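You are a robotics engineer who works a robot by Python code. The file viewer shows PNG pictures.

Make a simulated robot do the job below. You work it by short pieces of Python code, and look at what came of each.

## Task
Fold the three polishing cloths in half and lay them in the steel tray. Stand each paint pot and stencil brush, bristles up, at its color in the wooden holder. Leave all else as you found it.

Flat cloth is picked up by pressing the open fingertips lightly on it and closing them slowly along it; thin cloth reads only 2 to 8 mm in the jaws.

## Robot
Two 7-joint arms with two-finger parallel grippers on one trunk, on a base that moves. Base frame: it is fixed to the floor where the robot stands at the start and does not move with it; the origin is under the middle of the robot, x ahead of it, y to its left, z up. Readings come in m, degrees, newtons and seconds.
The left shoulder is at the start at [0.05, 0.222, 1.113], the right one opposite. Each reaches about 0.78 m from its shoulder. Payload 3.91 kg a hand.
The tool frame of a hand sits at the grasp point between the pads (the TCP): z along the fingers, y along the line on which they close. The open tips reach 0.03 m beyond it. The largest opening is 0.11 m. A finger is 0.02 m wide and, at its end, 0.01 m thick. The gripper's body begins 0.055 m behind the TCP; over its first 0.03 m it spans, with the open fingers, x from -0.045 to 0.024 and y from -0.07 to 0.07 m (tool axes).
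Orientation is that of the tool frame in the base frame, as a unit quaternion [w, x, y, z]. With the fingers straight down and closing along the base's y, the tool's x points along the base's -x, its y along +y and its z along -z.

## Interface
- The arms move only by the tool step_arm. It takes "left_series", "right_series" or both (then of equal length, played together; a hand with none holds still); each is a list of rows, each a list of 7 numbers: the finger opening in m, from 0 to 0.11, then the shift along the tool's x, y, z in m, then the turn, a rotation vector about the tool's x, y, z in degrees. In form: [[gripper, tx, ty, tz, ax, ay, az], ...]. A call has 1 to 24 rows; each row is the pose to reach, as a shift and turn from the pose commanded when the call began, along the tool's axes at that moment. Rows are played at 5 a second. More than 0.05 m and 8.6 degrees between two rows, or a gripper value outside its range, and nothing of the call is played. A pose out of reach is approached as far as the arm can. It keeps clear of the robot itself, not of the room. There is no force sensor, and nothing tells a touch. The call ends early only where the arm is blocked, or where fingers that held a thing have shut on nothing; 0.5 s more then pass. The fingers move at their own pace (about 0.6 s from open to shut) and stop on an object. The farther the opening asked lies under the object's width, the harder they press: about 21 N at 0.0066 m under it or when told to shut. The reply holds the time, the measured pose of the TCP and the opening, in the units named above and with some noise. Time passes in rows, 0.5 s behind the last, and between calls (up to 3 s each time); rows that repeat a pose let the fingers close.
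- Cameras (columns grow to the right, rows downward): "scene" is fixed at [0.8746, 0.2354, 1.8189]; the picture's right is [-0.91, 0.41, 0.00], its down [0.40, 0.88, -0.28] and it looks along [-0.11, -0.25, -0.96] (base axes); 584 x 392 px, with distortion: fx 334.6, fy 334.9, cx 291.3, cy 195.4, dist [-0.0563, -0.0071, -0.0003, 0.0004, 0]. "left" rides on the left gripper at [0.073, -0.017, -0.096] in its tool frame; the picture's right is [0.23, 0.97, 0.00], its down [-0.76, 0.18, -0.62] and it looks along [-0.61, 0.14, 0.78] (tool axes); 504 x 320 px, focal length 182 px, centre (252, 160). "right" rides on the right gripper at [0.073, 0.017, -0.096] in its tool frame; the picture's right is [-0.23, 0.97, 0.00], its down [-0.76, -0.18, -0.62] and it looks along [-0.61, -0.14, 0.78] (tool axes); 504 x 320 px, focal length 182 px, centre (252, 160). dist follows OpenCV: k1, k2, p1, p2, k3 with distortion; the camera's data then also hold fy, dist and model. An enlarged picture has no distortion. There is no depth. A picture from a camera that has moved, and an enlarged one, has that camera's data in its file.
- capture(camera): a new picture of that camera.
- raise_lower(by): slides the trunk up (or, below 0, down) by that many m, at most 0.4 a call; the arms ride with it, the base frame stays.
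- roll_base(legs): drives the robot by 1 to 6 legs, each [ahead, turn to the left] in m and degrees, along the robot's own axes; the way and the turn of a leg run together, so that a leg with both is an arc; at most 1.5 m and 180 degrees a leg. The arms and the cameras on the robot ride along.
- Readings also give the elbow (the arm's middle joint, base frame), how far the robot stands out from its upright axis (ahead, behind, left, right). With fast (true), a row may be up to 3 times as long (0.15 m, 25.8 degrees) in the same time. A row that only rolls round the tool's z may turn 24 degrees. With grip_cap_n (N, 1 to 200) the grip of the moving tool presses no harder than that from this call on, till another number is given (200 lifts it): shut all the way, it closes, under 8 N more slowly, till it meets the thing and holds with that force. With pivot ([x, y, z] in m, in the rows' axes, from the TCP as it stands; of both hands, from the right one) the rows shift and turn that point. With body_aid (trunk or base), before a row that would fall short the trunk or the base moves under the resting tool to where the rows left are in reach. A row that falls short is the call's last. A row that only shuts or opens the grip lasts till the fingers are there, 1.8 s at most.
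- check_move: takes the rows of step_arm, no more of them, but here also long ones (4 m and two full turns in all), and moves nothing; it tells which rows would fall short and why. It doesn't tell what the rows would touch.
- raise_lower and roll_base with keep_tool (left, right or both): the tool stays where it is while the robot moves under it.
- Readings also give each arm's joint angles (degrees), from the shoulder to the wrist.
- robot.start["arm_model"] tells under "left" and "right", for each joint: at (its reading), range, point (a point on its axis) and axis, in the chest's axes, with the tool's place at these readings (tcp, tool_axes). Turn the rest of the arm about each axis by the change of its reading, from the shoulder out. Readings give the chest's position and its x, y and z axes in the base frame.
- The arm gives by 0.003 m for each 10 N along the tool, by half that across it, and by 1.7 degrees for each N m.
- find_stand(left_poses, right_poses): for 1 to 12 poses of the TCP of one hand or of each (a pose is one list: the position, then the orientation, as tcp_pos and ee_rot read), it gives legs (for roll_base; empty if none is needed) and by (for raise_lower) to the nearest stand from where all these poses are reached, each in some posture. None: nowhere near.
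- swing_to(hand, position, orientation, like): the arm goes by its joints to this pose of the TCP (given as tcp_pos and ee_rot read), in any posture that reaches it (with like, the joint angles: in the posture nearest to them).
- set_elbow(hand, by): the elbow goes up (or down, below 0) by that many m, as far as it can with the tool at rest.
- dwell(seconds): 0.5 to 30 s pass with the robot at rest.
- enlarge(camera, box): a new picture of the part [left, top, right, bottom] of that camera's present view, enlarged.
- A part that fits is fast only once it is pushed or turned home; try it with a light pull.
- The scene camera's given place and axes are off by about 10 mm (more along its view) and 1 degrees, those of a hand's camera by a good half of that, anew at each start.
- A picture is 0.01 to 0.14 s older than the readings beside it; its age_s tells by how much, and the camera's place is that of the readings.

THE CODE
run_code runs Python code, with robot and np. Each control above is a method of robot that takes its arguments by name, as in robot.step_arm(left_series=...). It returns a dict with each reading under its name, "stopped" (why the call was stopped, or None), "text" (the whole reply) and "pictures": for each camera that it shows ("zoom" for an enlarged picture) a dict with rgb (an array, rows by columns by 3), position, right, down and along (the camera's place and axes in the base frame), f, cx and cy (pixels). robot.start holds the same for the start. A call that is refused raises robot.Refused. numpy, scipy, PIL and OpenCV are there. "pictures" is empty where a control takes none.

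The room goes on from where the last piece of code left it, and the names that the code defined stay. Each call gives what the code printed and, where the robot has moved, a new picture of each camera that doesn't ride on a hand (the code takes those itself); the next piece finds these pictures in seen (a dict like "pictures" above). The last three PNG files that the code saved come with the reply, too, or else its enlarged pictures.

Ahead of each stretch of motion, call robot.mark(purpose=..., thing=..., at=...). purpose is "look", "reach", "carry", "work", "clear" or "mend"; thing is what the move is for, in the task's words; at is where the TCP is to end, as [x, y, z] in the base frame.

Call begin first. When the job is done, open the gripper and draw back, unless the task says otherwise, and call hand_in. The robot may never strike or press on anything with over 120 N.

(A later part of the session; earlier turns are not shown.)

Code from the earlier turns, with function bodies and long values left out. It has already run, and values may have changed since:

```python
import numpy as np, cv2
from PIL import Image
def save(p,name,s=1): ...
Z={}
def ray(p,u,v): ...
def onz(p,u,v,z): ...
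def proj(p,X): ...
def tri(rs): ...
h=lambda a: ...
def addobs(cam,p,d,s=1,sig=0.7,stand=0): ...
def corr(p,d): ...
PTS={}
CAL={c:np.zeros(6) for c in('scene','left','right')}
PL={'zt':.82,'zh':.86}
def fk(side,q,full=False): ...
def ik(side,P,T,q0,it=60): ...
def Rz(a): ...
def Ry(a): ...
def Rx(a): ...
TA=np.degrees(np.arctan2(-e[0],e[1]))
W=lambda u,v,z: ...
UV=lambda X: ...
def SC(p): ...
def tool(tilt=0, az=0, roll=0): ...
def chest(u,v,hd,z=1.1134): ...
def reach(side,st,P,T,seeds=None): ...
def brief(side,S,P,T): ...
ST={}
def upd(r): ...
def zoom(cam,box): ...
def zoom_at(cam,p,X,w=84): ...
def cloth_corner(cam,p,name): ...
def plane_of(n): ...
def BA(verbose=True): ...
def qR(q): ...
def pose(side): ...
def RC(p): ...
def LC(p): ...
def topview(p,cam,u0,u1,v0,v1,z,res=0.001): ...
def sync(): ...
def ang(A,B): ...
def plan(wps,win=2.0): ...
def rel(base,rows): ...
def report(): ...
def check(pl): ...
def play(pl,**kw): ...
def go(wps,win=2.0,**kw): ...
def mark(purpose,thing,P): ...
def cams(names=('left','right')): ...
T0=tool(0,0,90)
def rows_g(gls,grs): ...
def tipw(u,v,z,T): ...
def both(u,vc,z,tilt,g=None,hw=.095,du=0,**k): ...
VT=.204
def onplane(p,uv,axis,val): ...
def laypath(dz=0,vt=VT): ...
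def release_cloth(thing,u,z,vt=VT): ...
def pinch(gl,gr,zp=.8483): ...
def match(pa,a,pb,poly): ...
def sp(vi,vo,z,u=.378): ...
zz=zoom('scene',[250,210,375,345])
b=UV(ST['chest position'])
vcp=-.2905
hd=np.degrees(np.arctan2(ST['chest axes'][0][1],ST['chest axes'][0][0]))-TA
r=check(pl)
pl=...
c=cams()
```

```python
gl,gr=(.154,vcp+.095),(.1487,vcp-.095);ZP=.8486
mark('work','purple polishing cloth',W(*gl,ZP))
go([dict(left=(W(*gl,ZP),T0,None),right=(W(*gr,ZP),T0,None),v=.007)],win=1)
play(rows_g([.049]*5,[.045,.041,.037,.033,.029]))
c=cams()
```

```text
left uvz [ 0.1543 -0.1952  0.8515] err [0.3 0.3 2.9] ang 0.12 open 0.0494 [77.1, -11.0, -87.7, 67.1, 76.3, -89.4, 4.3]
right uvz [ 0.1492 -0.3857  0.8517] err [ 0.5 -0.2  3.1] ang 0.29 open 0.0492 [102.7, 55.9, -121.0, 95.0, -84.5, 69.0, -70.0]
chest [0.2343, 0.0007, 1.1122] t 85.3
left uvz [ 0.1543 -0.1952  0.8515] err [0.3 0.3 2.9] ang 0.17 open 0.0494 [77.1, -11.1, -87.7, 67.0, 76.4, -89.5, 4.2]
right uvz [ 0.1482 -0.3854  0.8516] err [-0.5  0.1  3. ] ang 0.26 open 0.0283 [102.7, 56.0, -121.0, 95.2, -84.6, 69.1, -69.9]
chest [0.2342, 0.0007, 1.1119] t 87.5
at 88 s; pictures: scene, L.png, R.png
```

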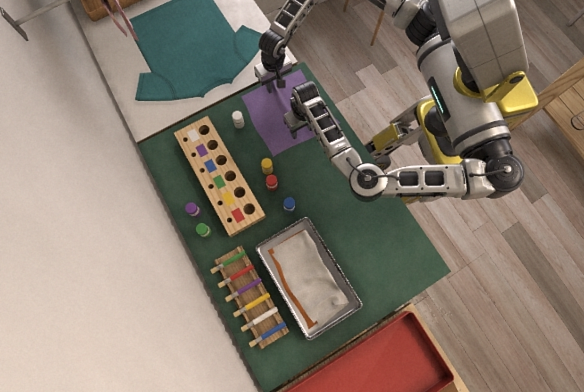

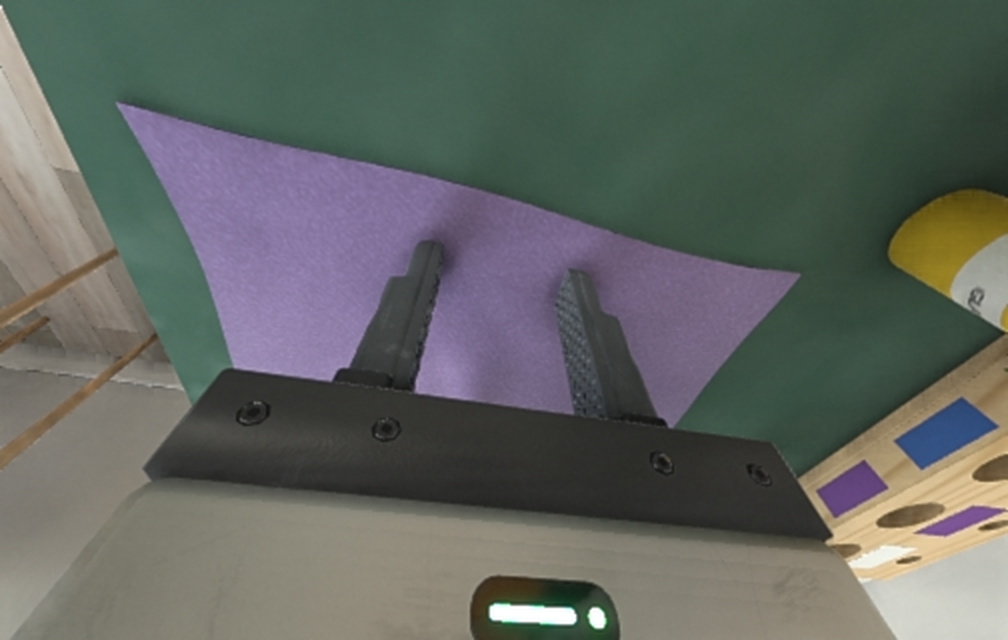

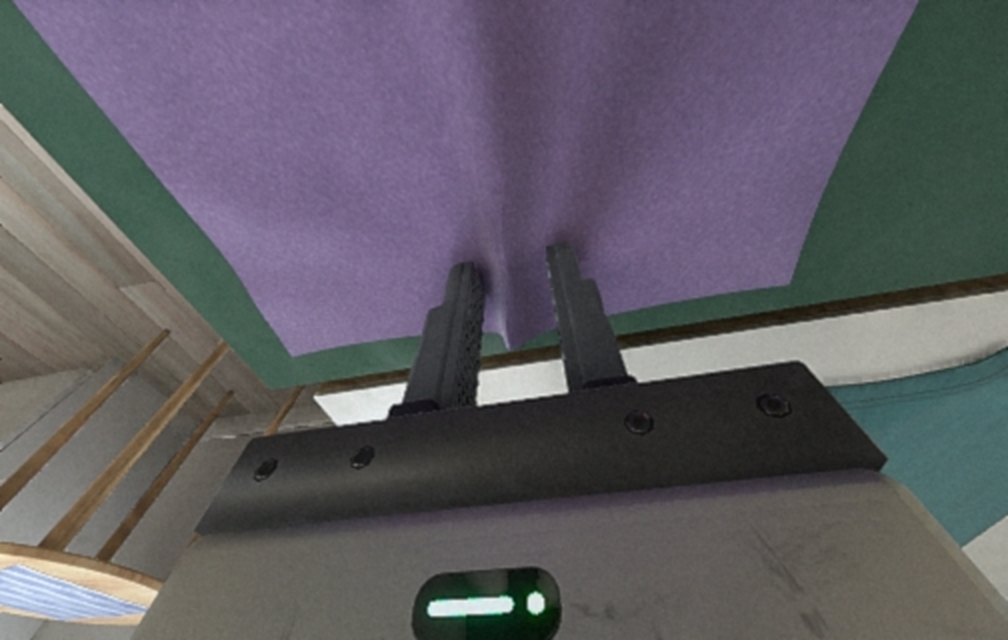

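```python
ok=play(rows_g([.045,.041,.037,.033,.029,.024],[.029,.025,.025,.021,.021,.017]))
c=cams()
```

```text
left uvz [ 0.1533 -0.1955  0.8515] err [-0.7 -0.   2.9] ang 0.46 open 0.0233 [77.0, -10.9, -87.6, 67.5, 76.3, -89.3, 4.2]
right uvz [ 0.1485 -0.3854  0.8516] err [-0.2  0.1  3. ] ang 0.17 open 0.0164 [102.6, 56.0, -120.8, 95.0, -84.4, 69.2, -70.1]
chest [0.2341, 0.0004, 1.112] t 90.0
at 90 s; pictures: scene, L.png, R.png
```

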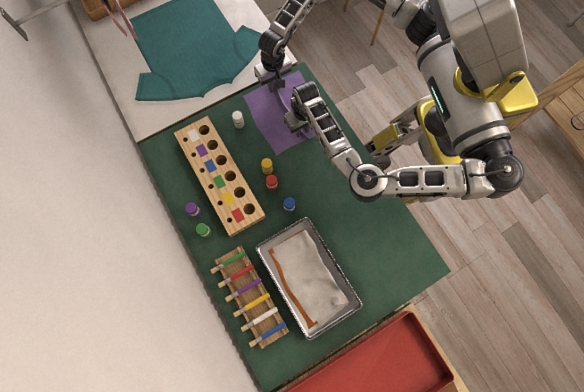

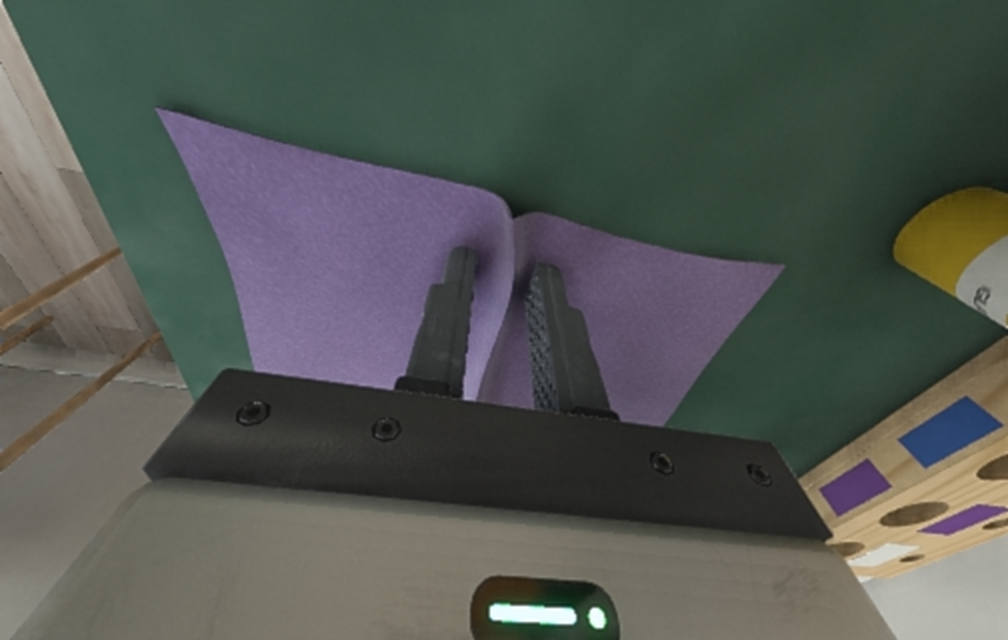

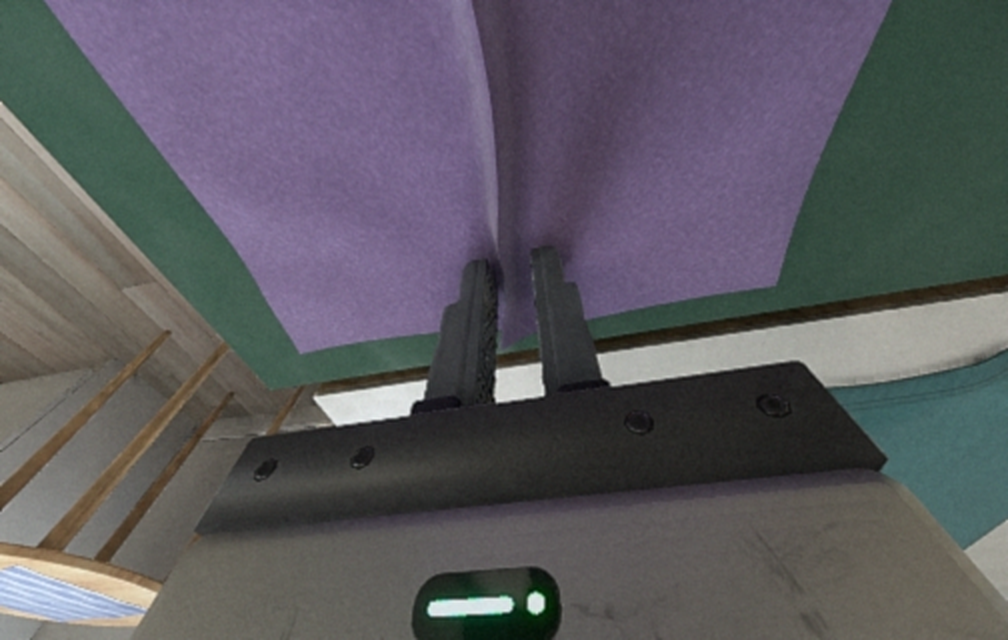

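```python
ok=play(rows_g([.018,.012,.006,0,0],[.017,.012,.006,0,0]))
if ok and all(.0015<ST[s+'_opening']<.008 for s in('left','right')):
    pl=plan([both(.1513,vcp,.93,0,du=.0026,v=.022),both(.16,-.22,1.0,6,v=.03)],win=2.5)
    check(pl)
    mark('carry','purple polishing cloth',tipw(.343,VT+.095,.855,tool(28,0,90)))
    play(pl)
c=cams()
```

```text
left uvz [ 0.1536 -0.1959  0.8514] err [-0.4 -0.4  2.8] ang 0.39 open 0.0023 [77.0, -11.4, -87.6, 66.6, 76.4, -89.7, 3.9]
right uvz [ 0.1483 -0.3852  0.8516] err [-0.4  0.3  3. ] ang 0.21 open 0.0024 [102.6, 55.9, -120.9, 95.2, -84.6, 69.3, -69.8]
chest [0.2341, 0.0006, 1.112] t 92.0
11 rows: every row is in reach
left uvz [ 0.1571 -0.1249  1.0299] err [0.3 0.1 0.1] ang 0.36 open 0.0023 [99.8, 2.1, -80.5, 87.9, 94.0, -101.4, 12.7]
right uvz [ 0.157  -0.3148  1.0302] err [0.2 0.2 0.4] ang 0.15 open 0.0024 [122.8, 53.0, -111.9, 103.6, -73.3, 85.3, -59.1]
chest [0.2349, 0.0, 1.1113] t 94.6
at 95 s; pictures: scene, L.png, R.png
```

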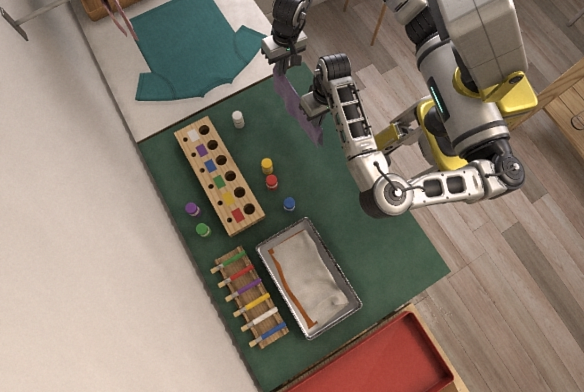

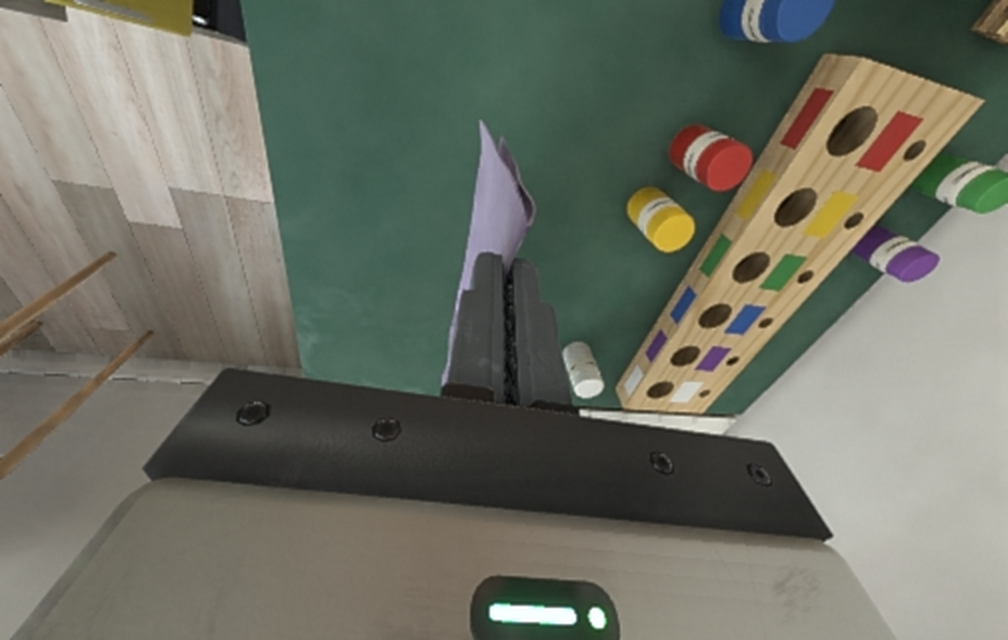

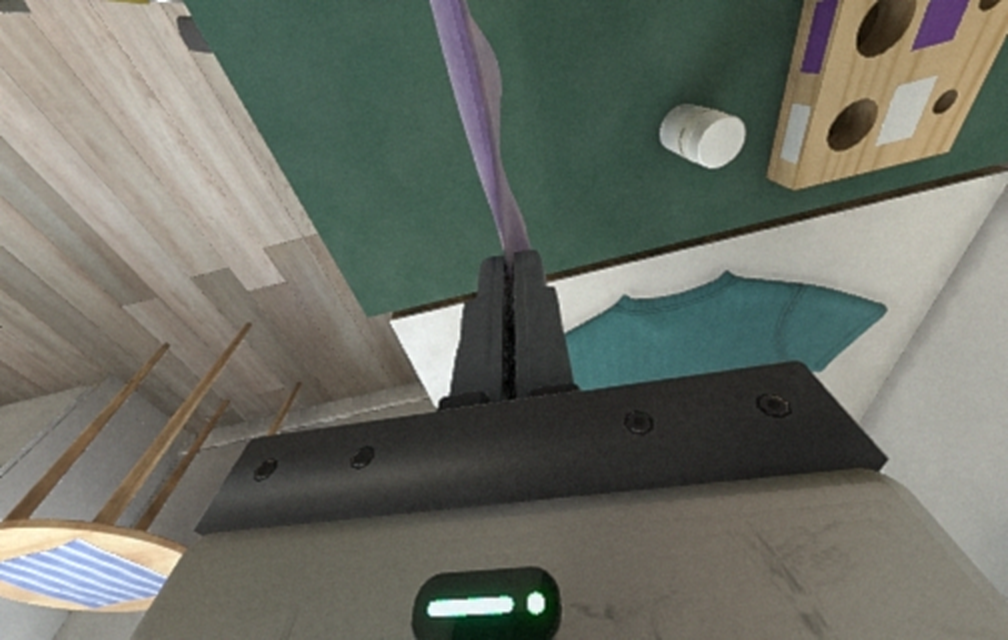

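```python
Z['p1']=zoom('left',[275,20,504,215]);Z['p2']=zoom('right',[320,0,504,110]);Z['p3']=zoom('left',[275,110,425,210])
save(Z['p1'],'za.png',2);save(Z['p2'],'zb.png',2);save(Z['p3'],'zc.png',2)
r=upd(robot.roll_base(legs=[[0,24.5]]))
sync()
hd=np.degrees(np.arctan2(ST['chest axes'][0][1],ST['chest axes'][0][0]))-TA;print('heading',hd,UV(ST['chest position']));report()
```

```text
heading 8.057562631853624 [-0.2023  0.0457  1.1113]
left uvz [0.1953 0.0378 1.0295] err [0. 0. 0.] ang 0.00 open 0.0023 [99.8, 2.1, -80.5, 88.3, 93.7, -101.3, 13.2]
right uvz [ 0.2742 -0.1354  1.0293] err [0. 0. 0.] ang 0.00 open 0.0024 [122.6, 53.1, -111.8, 103.5, -73.3, 85.3, -59.7]
chest [0.2349, -0.0004, 1.1113] t 97.7
at 98 s; pictures: scene, za.png, zb.png, zc.png
```

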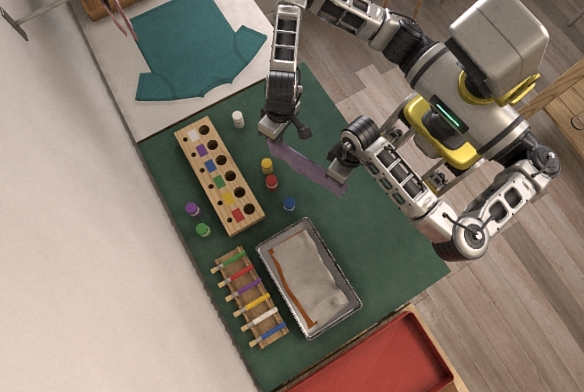

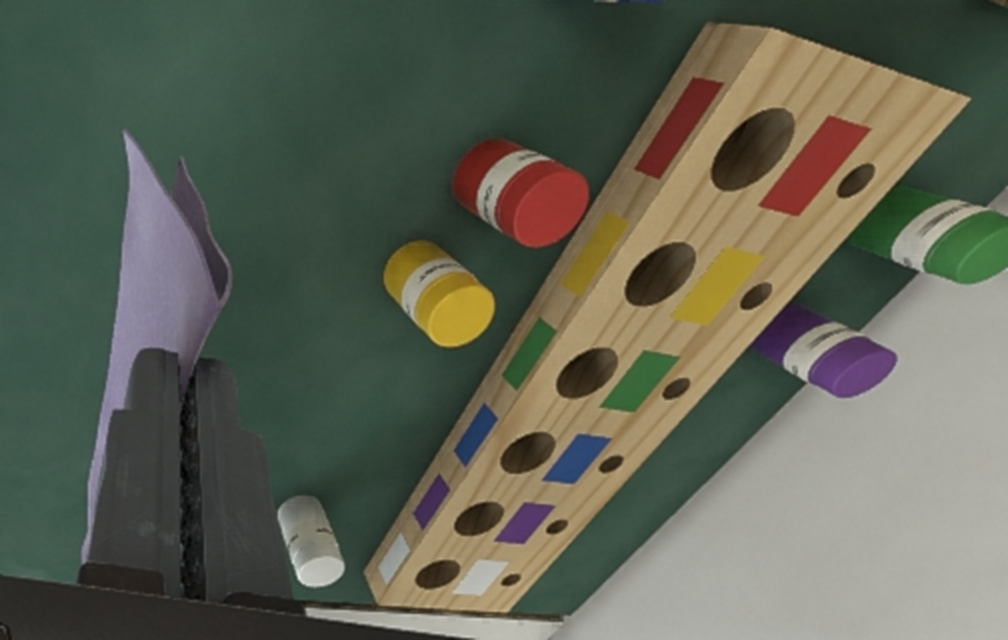

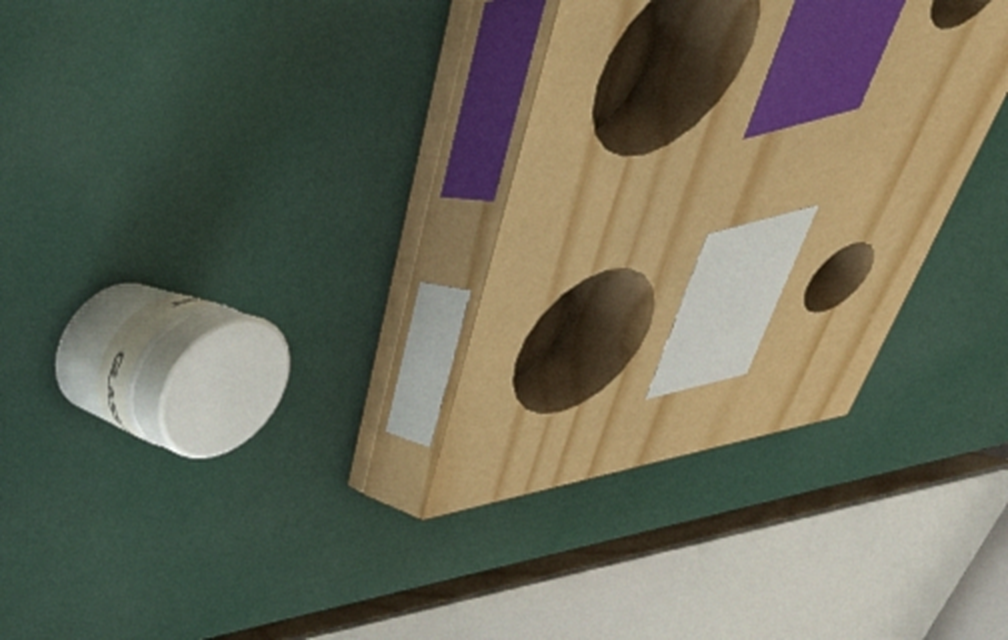

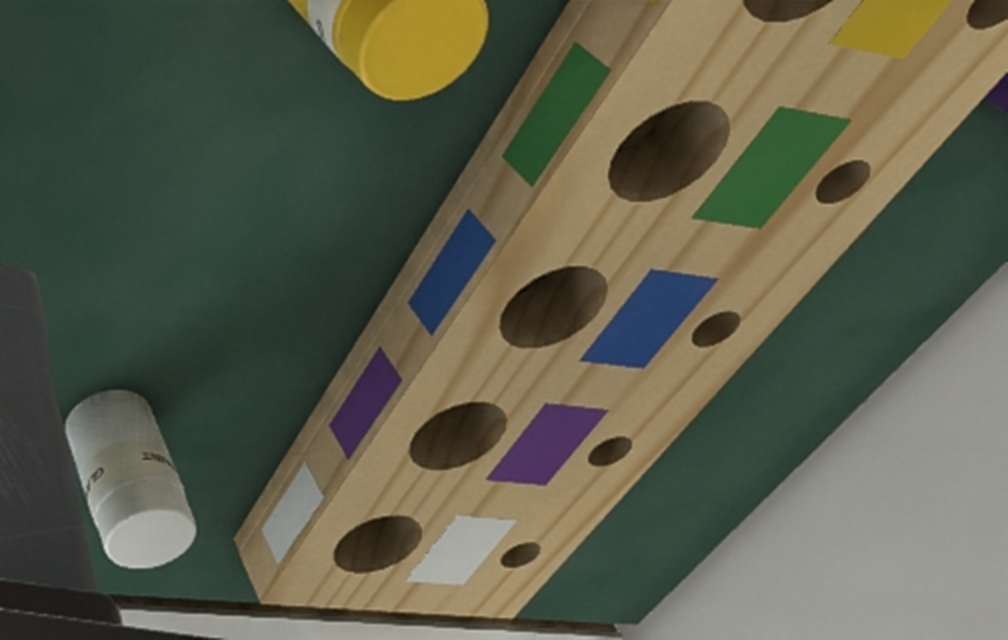

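```python
pl=plan([both(.27,.13,.995,12,v=.035),both(.44,VT,.985,28,v=.032),both(.457,VT,.953,28,v=.014)],win=2.5)
r=check(pl)
if 'every row' in r['text']:
    play(pl)
    pl=plan([both(.426,VT,.925,28,v=.015),both(.387,VT,.897,28,v=.015),both(.356,VT,.870,28,v=.015),both(.338,VT,.856,28,v=.012)],win=1.5)
    play(pl);c=cams();save(zoom('scene',[250,210,375,345]),'za.png',2)
```

```text
17 rows: every row is in reach
left uvz [0.4431 0.2987 0.979 ] err [ 0.2 -0.3 -0.5] ang 0.21 open 0.0023 [89.8, 20.9, -81.1, 54.0, 72.6, -71.7, -64.2]
right uvz [0.4436 0.1092 0.9796] err [0.7 0.2 0.1] ang 0.23 open 0.0024 [103.9, -0.5, -113.4, 47.7, -87.3, 66.5, -31.9]
chest [0.2349, 0.0, 1.1114] t 103.6
left uvz [0.3246 0.2991 0.8819] err [ 0.7  0.1 -0.6] ang 0.21 open 0.0023 [79.6, 42.0, -87.2, 95.1, 60.8, -67.5, -40.2]
right uvz [0.324  0.1098 0.8825] err [0.1 0.8 0. ] ang 0.23 open 0.0024 [106.0, 5.5, -122.9, 86.1, -101.5, 59.5, 4.8]
chest [0.235, 0.0, 1.1111] t 106.5
at 107 s; pictures: scene, L.png, R.png, za.png
```

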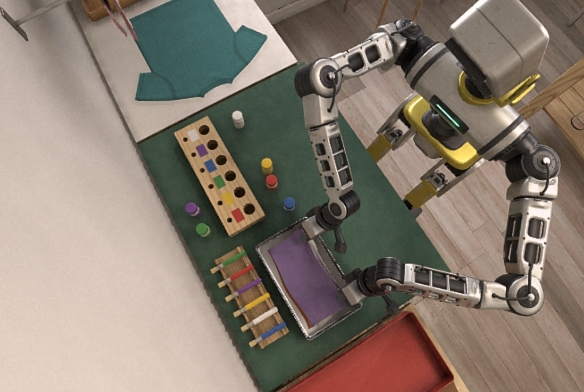

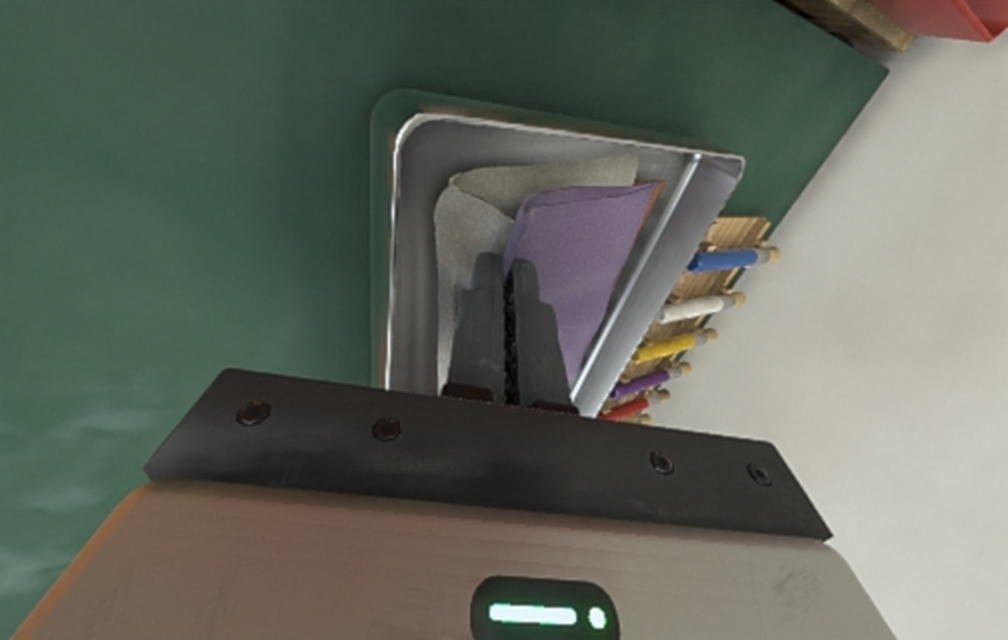

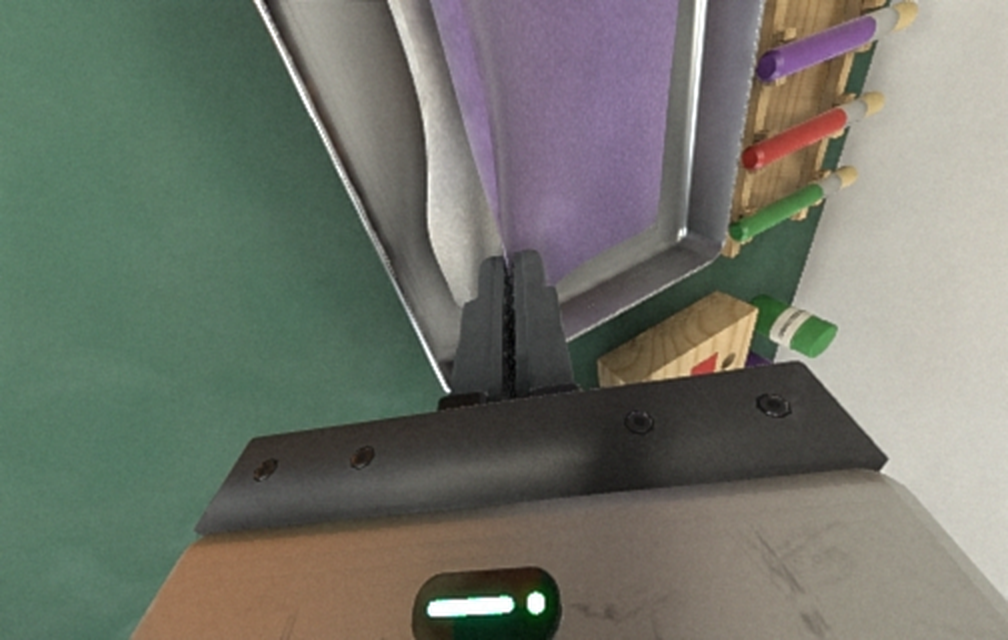

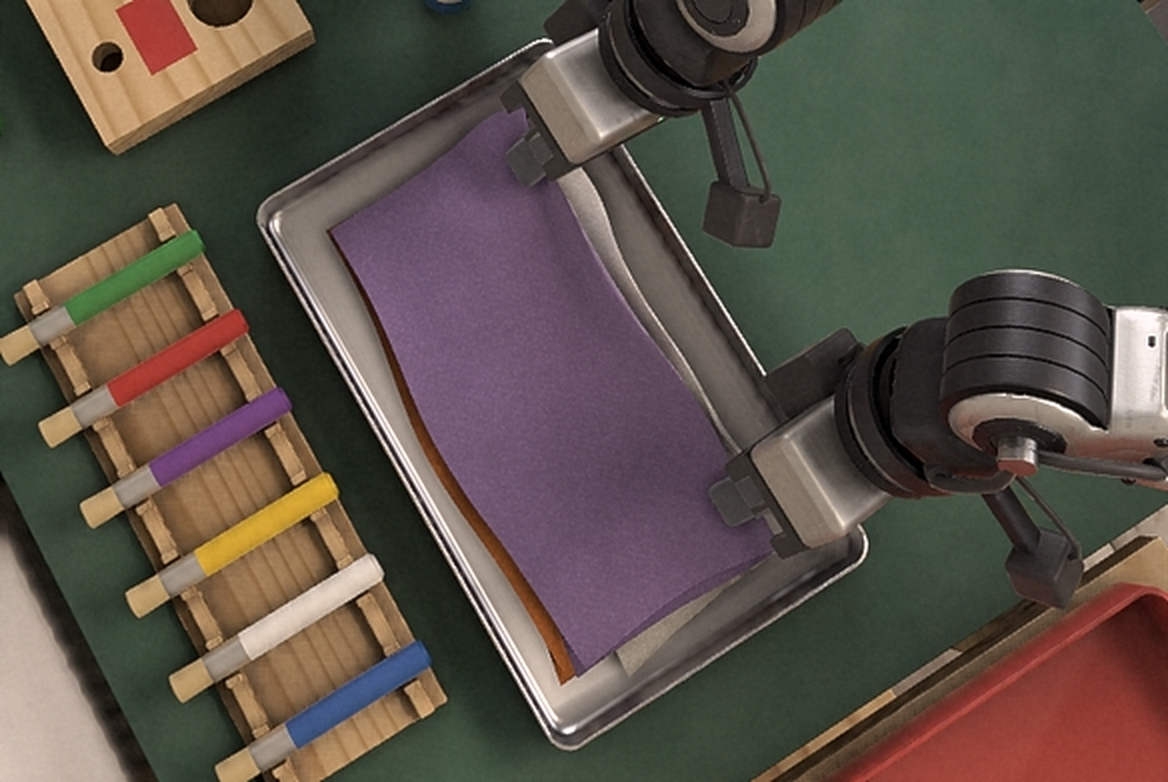

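```python
release_cloth('purple polishing cloth',.338,.856,VT)
c=cams();save(zoom('scene',[250,210,375,345]),'za.png',2)
addobs('left',Z['p1'],dict(Hr=(753,149),Hy=(660,274),Br=(855,181),By=(755,296),Pc1=(772,28),Pc2=(971,99),Tr=(556,210),Tp=(866,373)),2,sig=0.9)
addobs('left',Z['p3'],dict(Hg=(669,151),Hb=(553,306),Hp=(458,436),Hw=(377,544),Bg=(843,181),Bb=(716,329),Bp=(610,451),Bw=(520,555),Ty=(424,40),Tw=(150,538)),2,sig=0.9)
addobs('right',Z['p2'],dict(Hw=(584,340),Bw=(839,277),Tw=(227,388),Pc3=(425,520),Pc4=(848,413)),2,sig=1.2)
addobs('scene',Z['da'],dict(Pc3=(456,85),Pc4=(96,265)),2,sig=1)
s=BA()
for n,v in sorted(PTS.items()):
    if n[0] in 'HBPT': print(n,UV(v))
```

```text
left uvz [0.2856 0.2995 0.9686] err [-0.2  0.5  0.2] ang 0.25 open 0.0301 [89.2, 46.1, -83.1, 103.2, 72.9, -80.7, -40.5]
right uvz [0.2856 0.1101 0.9684] err [-0.2  1.1 -0. ] ang 0.17 open 0.0305 [116.2, 9.0, -115.6, 93.1, -89.1, 67.8, 0.6]
chest [0.2349, 0.0, 1.1111] t 109.0
cost 54.16559706433903 243 {'zt': np.float64(0.8173288162342979), 'zh': np.float64(0.8542727217892151), 'zp': np.float64(0.8776164432575235), 'zc': np.float64(0.8204379470125338)} [0.0004 0.0004 0.0005 0.0009]
{'scene': array([ 0.0088,  0.003 , -0.0018, -0.0021,  0.0121, -0.0072]), 'left': array([ 0.0003, -0.0014, -0.0069,  0.0012,  0.001 ,  0.0106]), 'right': array([-0.0032, -0.0007, -0.0068, -0.0004, -0.0029, -0.0084])} [0.0024 0.0021 0.0009 0.002  0.0022 0.0007 0.0002 0.0003 0.0003 0.0009 0.0005 0.0005 0.0003 0.0003 0.0003 0.0009 0.0008 0.0005]
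res left Tr [-2.4703 -0.0289]
Bb [ 0.4952 -0.2282  0.8543]
Bg [ 0.4955 -0.1681  0.8543]
Bp [ 0.4949 -0.2885  0.8543]
Br [ 0.4961 -0.0478  0.8542]
Bw [ 0.4947 -0.3487  0.8542]
By [ 0.4958 -0.108   0.8543]
Hb [ 0.429  -0.2277  0.8543]
Hg [ 0.4295 -0.1678  0.8543]
Hp [ 0.429  -0.2879  0.8543]
Hr [ 0.4297 -0.0475  0.8543]
Hw [ 0.4285 -0.348   0.8543]
Hy [ 0.4296 -0.1075  0.8543]
Pc1 [ 0.3986 -0.0075  0.8542]
Pc2 [ 0.5175 -0.0079  0.8543]
Pc3 [ 0.3963 -0.3882  0.8543]
Pc4 [ 0.5167 -0.3888  0.8542]
Tb [0.3205 0.0011 0.8775]
Tg [ 0.5755 -0.0605  0.8775]
Tp [ 0.5745 -0.1305  0.8777]
Tr [ 0.33   -0.086   0.8777]
Tw [ 0.3165 -0.3273  0.8776]
Ty [ 0.3161 -0.1391  0.8777]
at 109 s; pictures: scene, L.png, R.png, za.png
```

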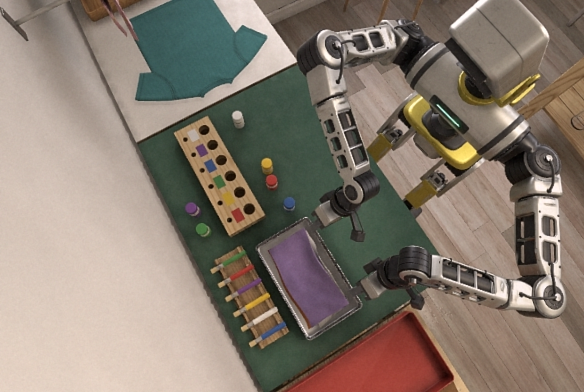

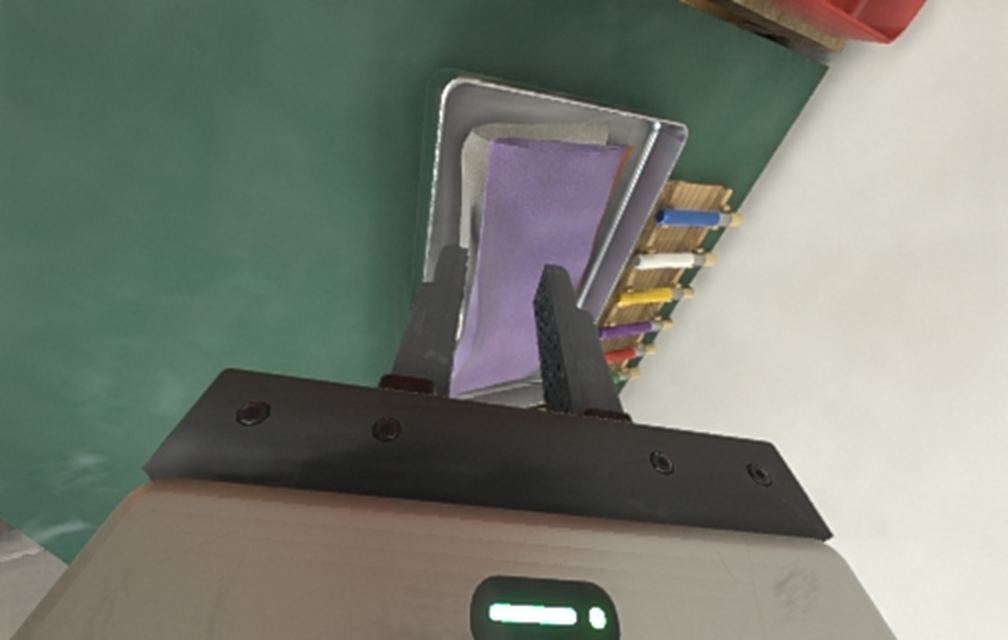

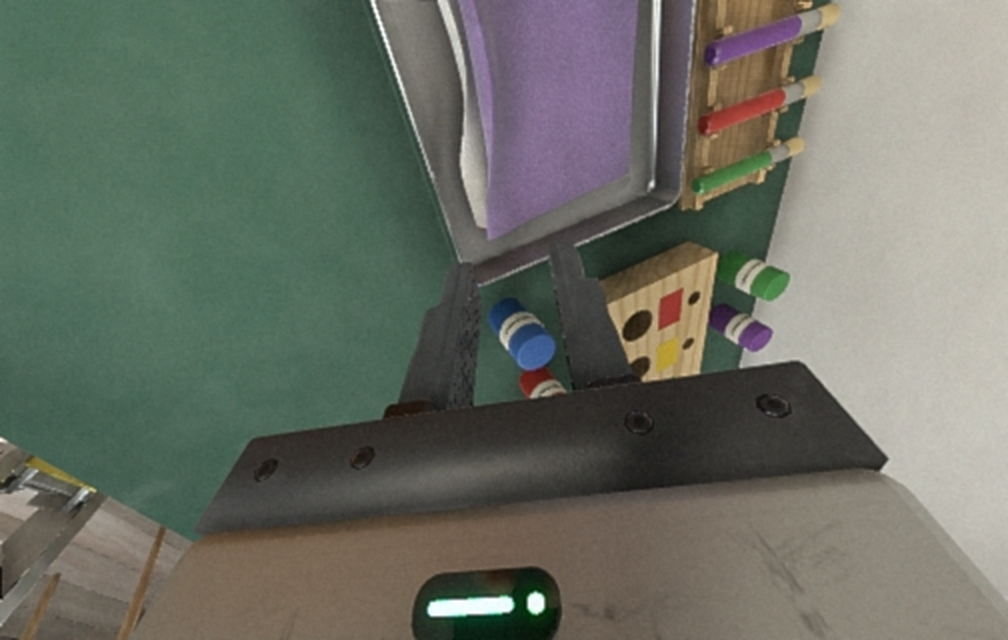

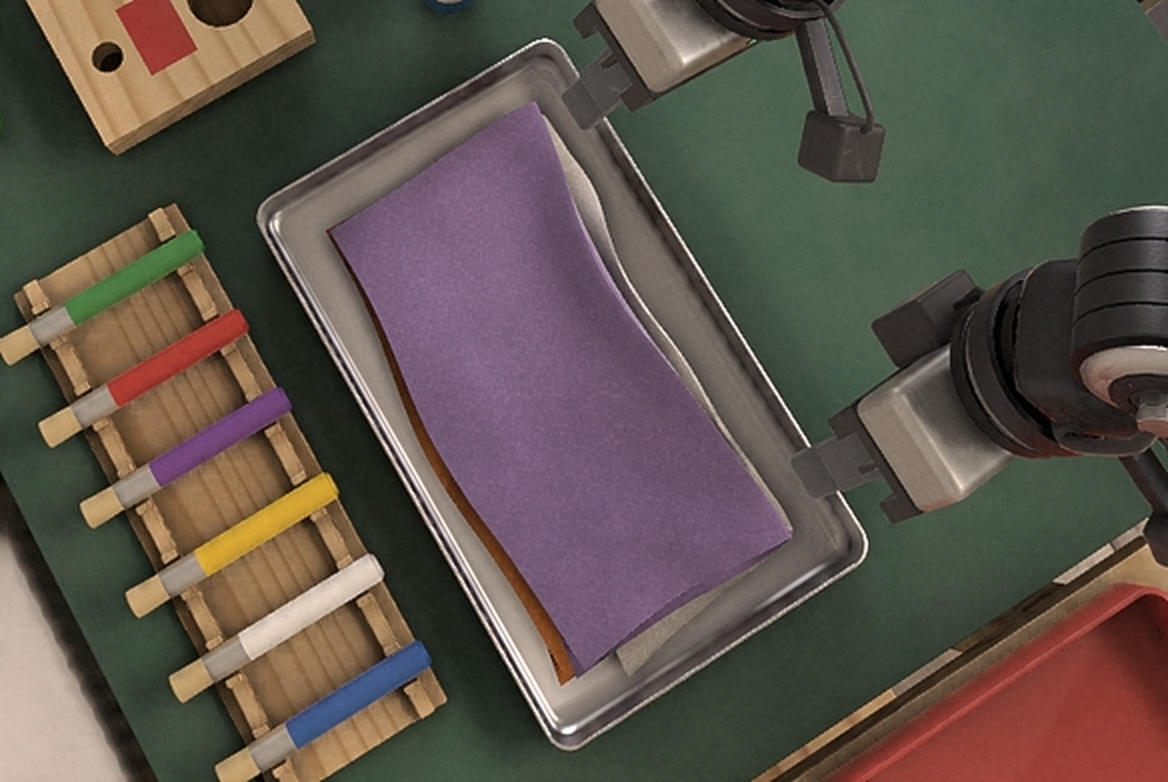

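```python
S_=SC(Z['da']);zh=PL['zh']
d=lambda p,a,b,z:np.linalg.norm(onz(p,*h(a),z)-onz(p,*h(b),z))
print('big hole',d(S_,(362,235),(478,235),zh),d(S_,(420,183),(420,288),zh),'small',d(S_,(194,335),(248,335),zh),d(S_,(221,310),(221,360),zh))
print('lid',d(S_,(1026,582),(1136,582),PL['zp']),'body',d(S_,(1034,660),(1144,660),.82))
S_=SC(Z['db']);print('blue lid',d(S_,(981,345),(1076,345),PL['zp']),'label',d(S_,(977,378),(1079,378),.853))
# hole depth: far bottom edge of the green hole
for nm,p,a in (('Hg',SC(Z['db']),(503,87)),('Hw',SC(Z['da']),(441,224)),('Bb',SC(Z['da']),(414,661))):
    o,dd=ray(p,*h(a));c0=PTS[nm];R_=.0192 if nm[0]=='H' else .009
    print(nm,[(round(z,3),round(np.linalg.norm((onz(p,*h(a),z)-c0)[:2]),4)) for z in np.arange(.85,.815,-.005)])
# brushes: handle end centre, colour/ferrule joint, bristle tip
Sb=SC(Z['dc'])
BS={'g':((524,82),(375,166),(297,212)),'r':((576,174),(424,261),(347,307)),'p':((627,265),(474,354),(394,402)),'y':((682,365),(528,458),(447,505)),'w':((734,460),(578,553),(497,602)),'b':((789,561),(634,657),(551,710))}
Ri=RC(Z['i2']);Lk=LC(Z['k5'])
for k,a in (('p',(352,270)),('r',(384,426)),('g',(412,559))): 
    X,e=tri([ray(Sb,*h(BS[k][0])),ray(Ri,*h(a))]);print(k,'R',UV(X),np.round(e,4))
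for k,a in (('y',(843,199)),('p',(715,340)),('r',(617,448)),('g',(529,545))): 
    X,e=tri([ray(Sb,*h(BS[k][0])),ray(Lk,*h(a))]);print(k,'L',UV(X),np.round(e,4))
for k,a in (('p',(661,172)),('r',(664,321)),('g',(665,454))): 
    X,e=tri([ray(Sb,*h(BS[k][2])),ray(Ri,*h(a))]);print(k,'tip',UV(X),np.round(e,4))
print('dia',d(Sb,(590,392),(606,420),.84))
save(zoom('left',[310,80,385,195]),'za.png',2)
Z['q1']=zoom('right',[335,0,430,115]);save(Z['q1'],'zb.png',2)
```

```text
big hole 0.03500050489125045 0.035145432318778695 small 0.016126627763206704 0.01645564991408092
lid 0.031619532904754034 body 0.033336214091030686
blue lid 0.031041520253834394 label 0.03409164292263178
Hg [(np.float64(0.85), np.float64(0.0092)), (np.float64(0.845), np.float64(0.0111)), (np.float64(0.84), np.float64(0.013)), (np.float64(0.835), np.float64(0.0149)), (np.float64(0.83), np.float64(0.0168)), (np.float64(0.825), np.float64(0.0188)), (np.float64(0.82), np.float64(0.0208)), (np.float64(0.815), np.float64(0.0227))]
Hw [(np.float64(0.85), np.float64(0.0075)), (np.float64(0.845), np.float64(0.0091)), (np.float64(0.84), np.float64(0.0111)), (np.float64(0.835), np.float64(0.0135)), (np.float64(0.83), np.float64(0.0161)), (np.float64(0.825), np.float64(0.0188)), (np.float64(0.82), np.float64(0.0215)), (np.float64(0.815), np.float64(0.0243))]
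Bb [(np.float64(0.85), np.float64(0.0029)), (np.float64(0.845), np.float64(0.0034)), (np.float64(0.84), np.float64(0.005)), (np.float64(0.835), np.float64(0.0069)), (np.float64(0.83), np.float64(0.0091)), (np.float64(0.825), np.float64(0.0112)), (np.float64(0.82), np.float64(0.0134)), (np.float64(0.815), np.float64(0.0157))]
p R [0.5016 0.1462 0.8396] [0.0006 0.0006]
r R [0.5016 0.1018 0.8394] [0.0006 0.0006]
g R [0.5018 0.0557 0.8393] [0.0006 0.0006]
y L [0.5021 0.1937 0.8394] [0.0008 0.0008]
p L [0.5017 0.1459 0.8397] [0.0009 0.0009]
r L [0.5017 0.1016 0.8398] [0.0008 0.0008]
g L [0.5019 0.0551 0.8399] [0.0011 0.0011]
p tip [0.6127 0.1443 0.8415] [0.0011 0.0011]
r tip [0.6115 0.1006 0.8429] [0.0007 0.0007]
g tip [0.6116 0.0545 0.8421] [0.0009 0.0009]
dia 0.01325099528782353
at 109 s; pictures: za.png, zb.png
```

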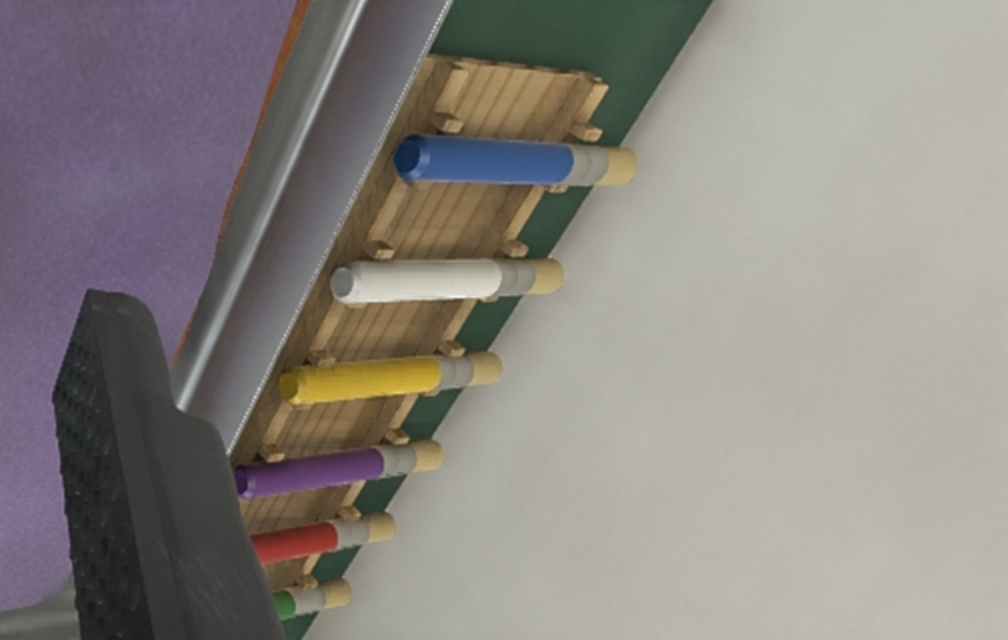

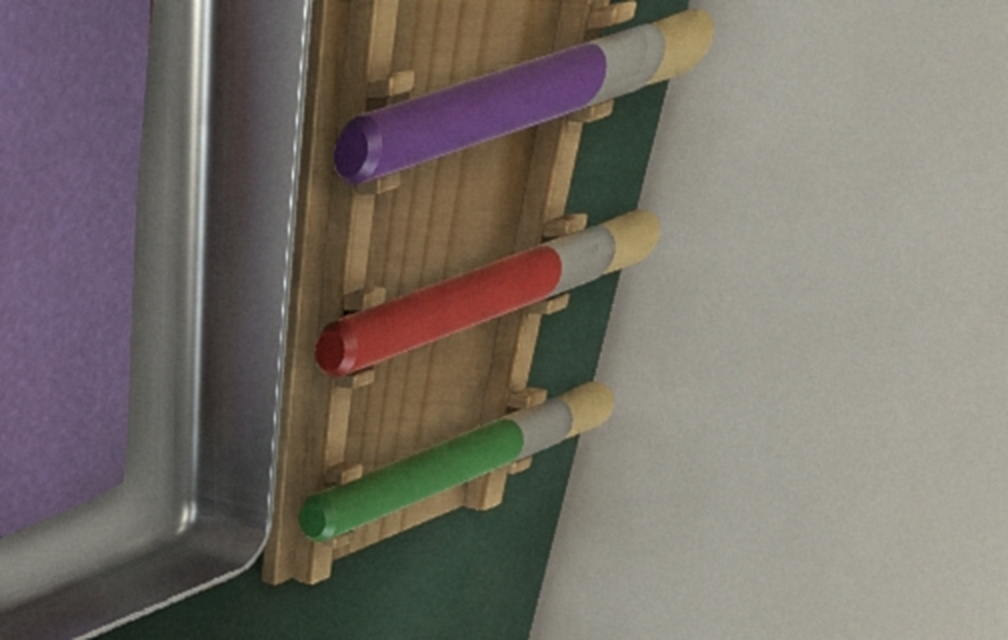

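```python
def gp(G,T,e): return np.array(G)+(e-.03)*T[:,2]
UP=np.array([0,0,1.])
def fitcircle(p,cam,c0,z,R,span=.005,res=.0002,show=None,cap=25):
    c0=UV(c0);m=R+span+.003
    im,us,vs=topview(p,cam,c0[0]-m,c0[0]+m,c0[1]-m,c0[1]+m,z,res)
    g=cv2.GaussianBlur(im.astype(np.float32),(0,0),1.0)
    gx=cv2.Sobel(g,cv2.CV_32F,1,0)/8;gy=cv2.Sobel(g,cv2.CV_32F,0,1)/8
    th=np.linspace(0,2*np.pi,120,endpoint=False);n=int(span/res);cc=m/res;best=(-1,)
    off=np.arange(-n,n+.1,.5)
    X0,Y0=np.meshgrid(off+cc,off+cc)
    Rs=np.atleast_1d(R)[0]+np.arange(-.0008,.00081,.0002)
    for r in Rs:
        sc=np.zeros(X0.shape,np.float32)
        for t in th:
            x=(X0+r/res*np.cos(t)).astype(np.float32);y=(Y0+r/res*np.sin(t)).astype(np.float32)
            gr=cv2.remap(gx,x,y,cv2.INTER_LINEAR)*np.cos(t)+cv2.remap(gy,x,y,cv2.INTER_LINEAR)*np.sin(t)
            sc+=np.tanh(np.linalg.norm(gr,axis=2)/cap*3)
        i,j=np.unravel_index(sc.argmax(),sc.shape)
        if sc[i,j]>best[0]: best=(sc[i,j],X0[i,j],Y0[i,j],r)
    s,x,y,r=best;u=us[0]-y*res;v=vs[0]-x*res
    vis=cv2.resize(im,None,fx=2,fy=2,interpolation=cv2.INTER_CUBIC)
    for t in th[::3]: cv2.circle(vis,(int(round(2*(x+r/res*np.cos(t))+.5)),int(round(2*(y+r/res*np.sin(t))+.5))),1,(0,255,255),-1)
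    cv2.drawMarker(vis,(int(2*cc),int(2*cc)),(255,0,255),cv2.MARKER_CROSS,10)
    return W(u,v,z),r,s/len(th),cv2.resize(vis,(360,360))
tiles=[]
for n,key in (('Hw','da'),('Hb','da'),('Hr','db'),('Bw','da'),('Br','db'),('Tp','db')):
    X,r,s_,vis=fitcircle(Z[key],'scene',PTS[n],PTS[n][2],{'H':.0177,'B':.0082,'T':.0155}[n[0]],span=.003);print(n,(UV(X)-UV(PTS[n]))*1000,r,s_);tiles.append(vis)
Image.fromarray(np.vstack([np.hstack(tiles[:3]),np.hstack(tiles[3:])])).save('t.png')
def potG(k): return PTS['T'+k]-.016*UP
TP=tool(45,0,180);G=potG('p');Pg=gp(G,TP,.009)
pl=plan([dict(right=(Pg-.07*TP[:,2]+.025*UP,TP,.05)),dict(right=(Pg-.035*TP[:,2],TP,.05),v=.02)],win=2)
r=check(pl)
r=check({'right':pl['right']+[(Pg,TP,.05)]})
```

```text
Hw [ 0.4 -0.2  0. ] 0.0175 0.99802226
Hb [ 0.2 -0.3  0. ] 0.0175 0.99889314
Hr [ 0.3 -0.3  0. ] 0.0175 0.9992834
Bw [0.3 0.1 0. ] 0.008 0.99962324
Br [ 0.1 -0.4  0. ] 0.008 0.9997532
Tp [ 0.5 -1.1  0. ] 0.0155 0.73981386
17 rows: every row is in reach
18 rows: every row is in reach
at 109 s; pictures: scene, t.png
```

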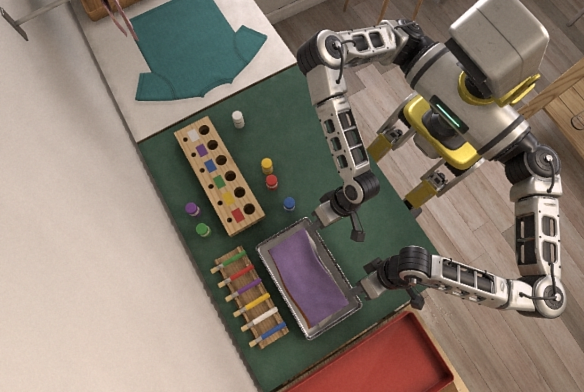

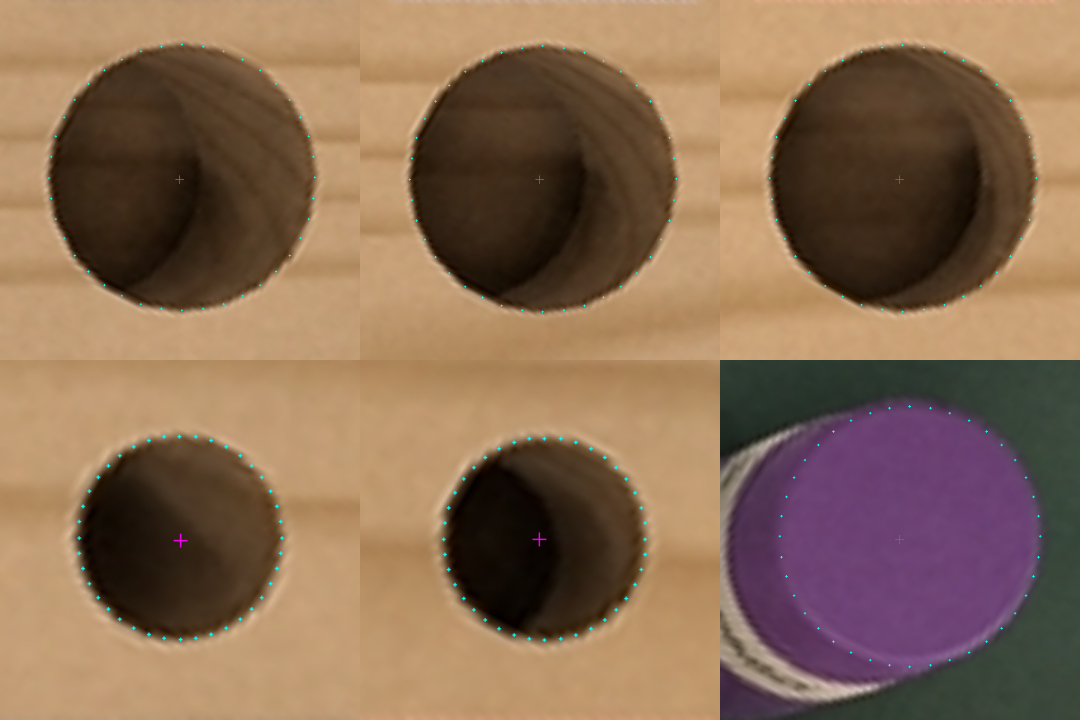

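```python
mark('reach','purple paint pot',Pg)
play(pl);c=cams(('right',))
z=zoom_at('right',c['right'],PTS['Tp'],110);save(z,'za.png',2)
X,r,s_,vis=fitcircle(z,'right',PTS['Tp'],PL['zp'],.0153,span=.004,cap=40);print((UV(X)-UV(PTS['Tp']))*1000,r,s_);Image.fromarray(vis).save('t.png')
```

```text
left uvz [0.2849 0.2996 0.9687] err [-0.9  0.6  0.3] ang 0.14 open 0.0301 [89.1, 46.0, -83.2, 103.2, 72.7, -80.5, -40.5]
right uvz [ 0.5343 -0.1295  0.908 ] err [-0.6  1.   6.7] ang 0.75 open 0.0495 [95.7, 30.3, -118.5, 59.8, -112.5, 37.9, 58.7]
chest [0.2337, 0.0001, 1.1117] t 112.8
[-4.     -2.7    -0.0478] 0.0149 0.095962085
at 113 s; pictures: scene, R.png, za.png, t.png
```

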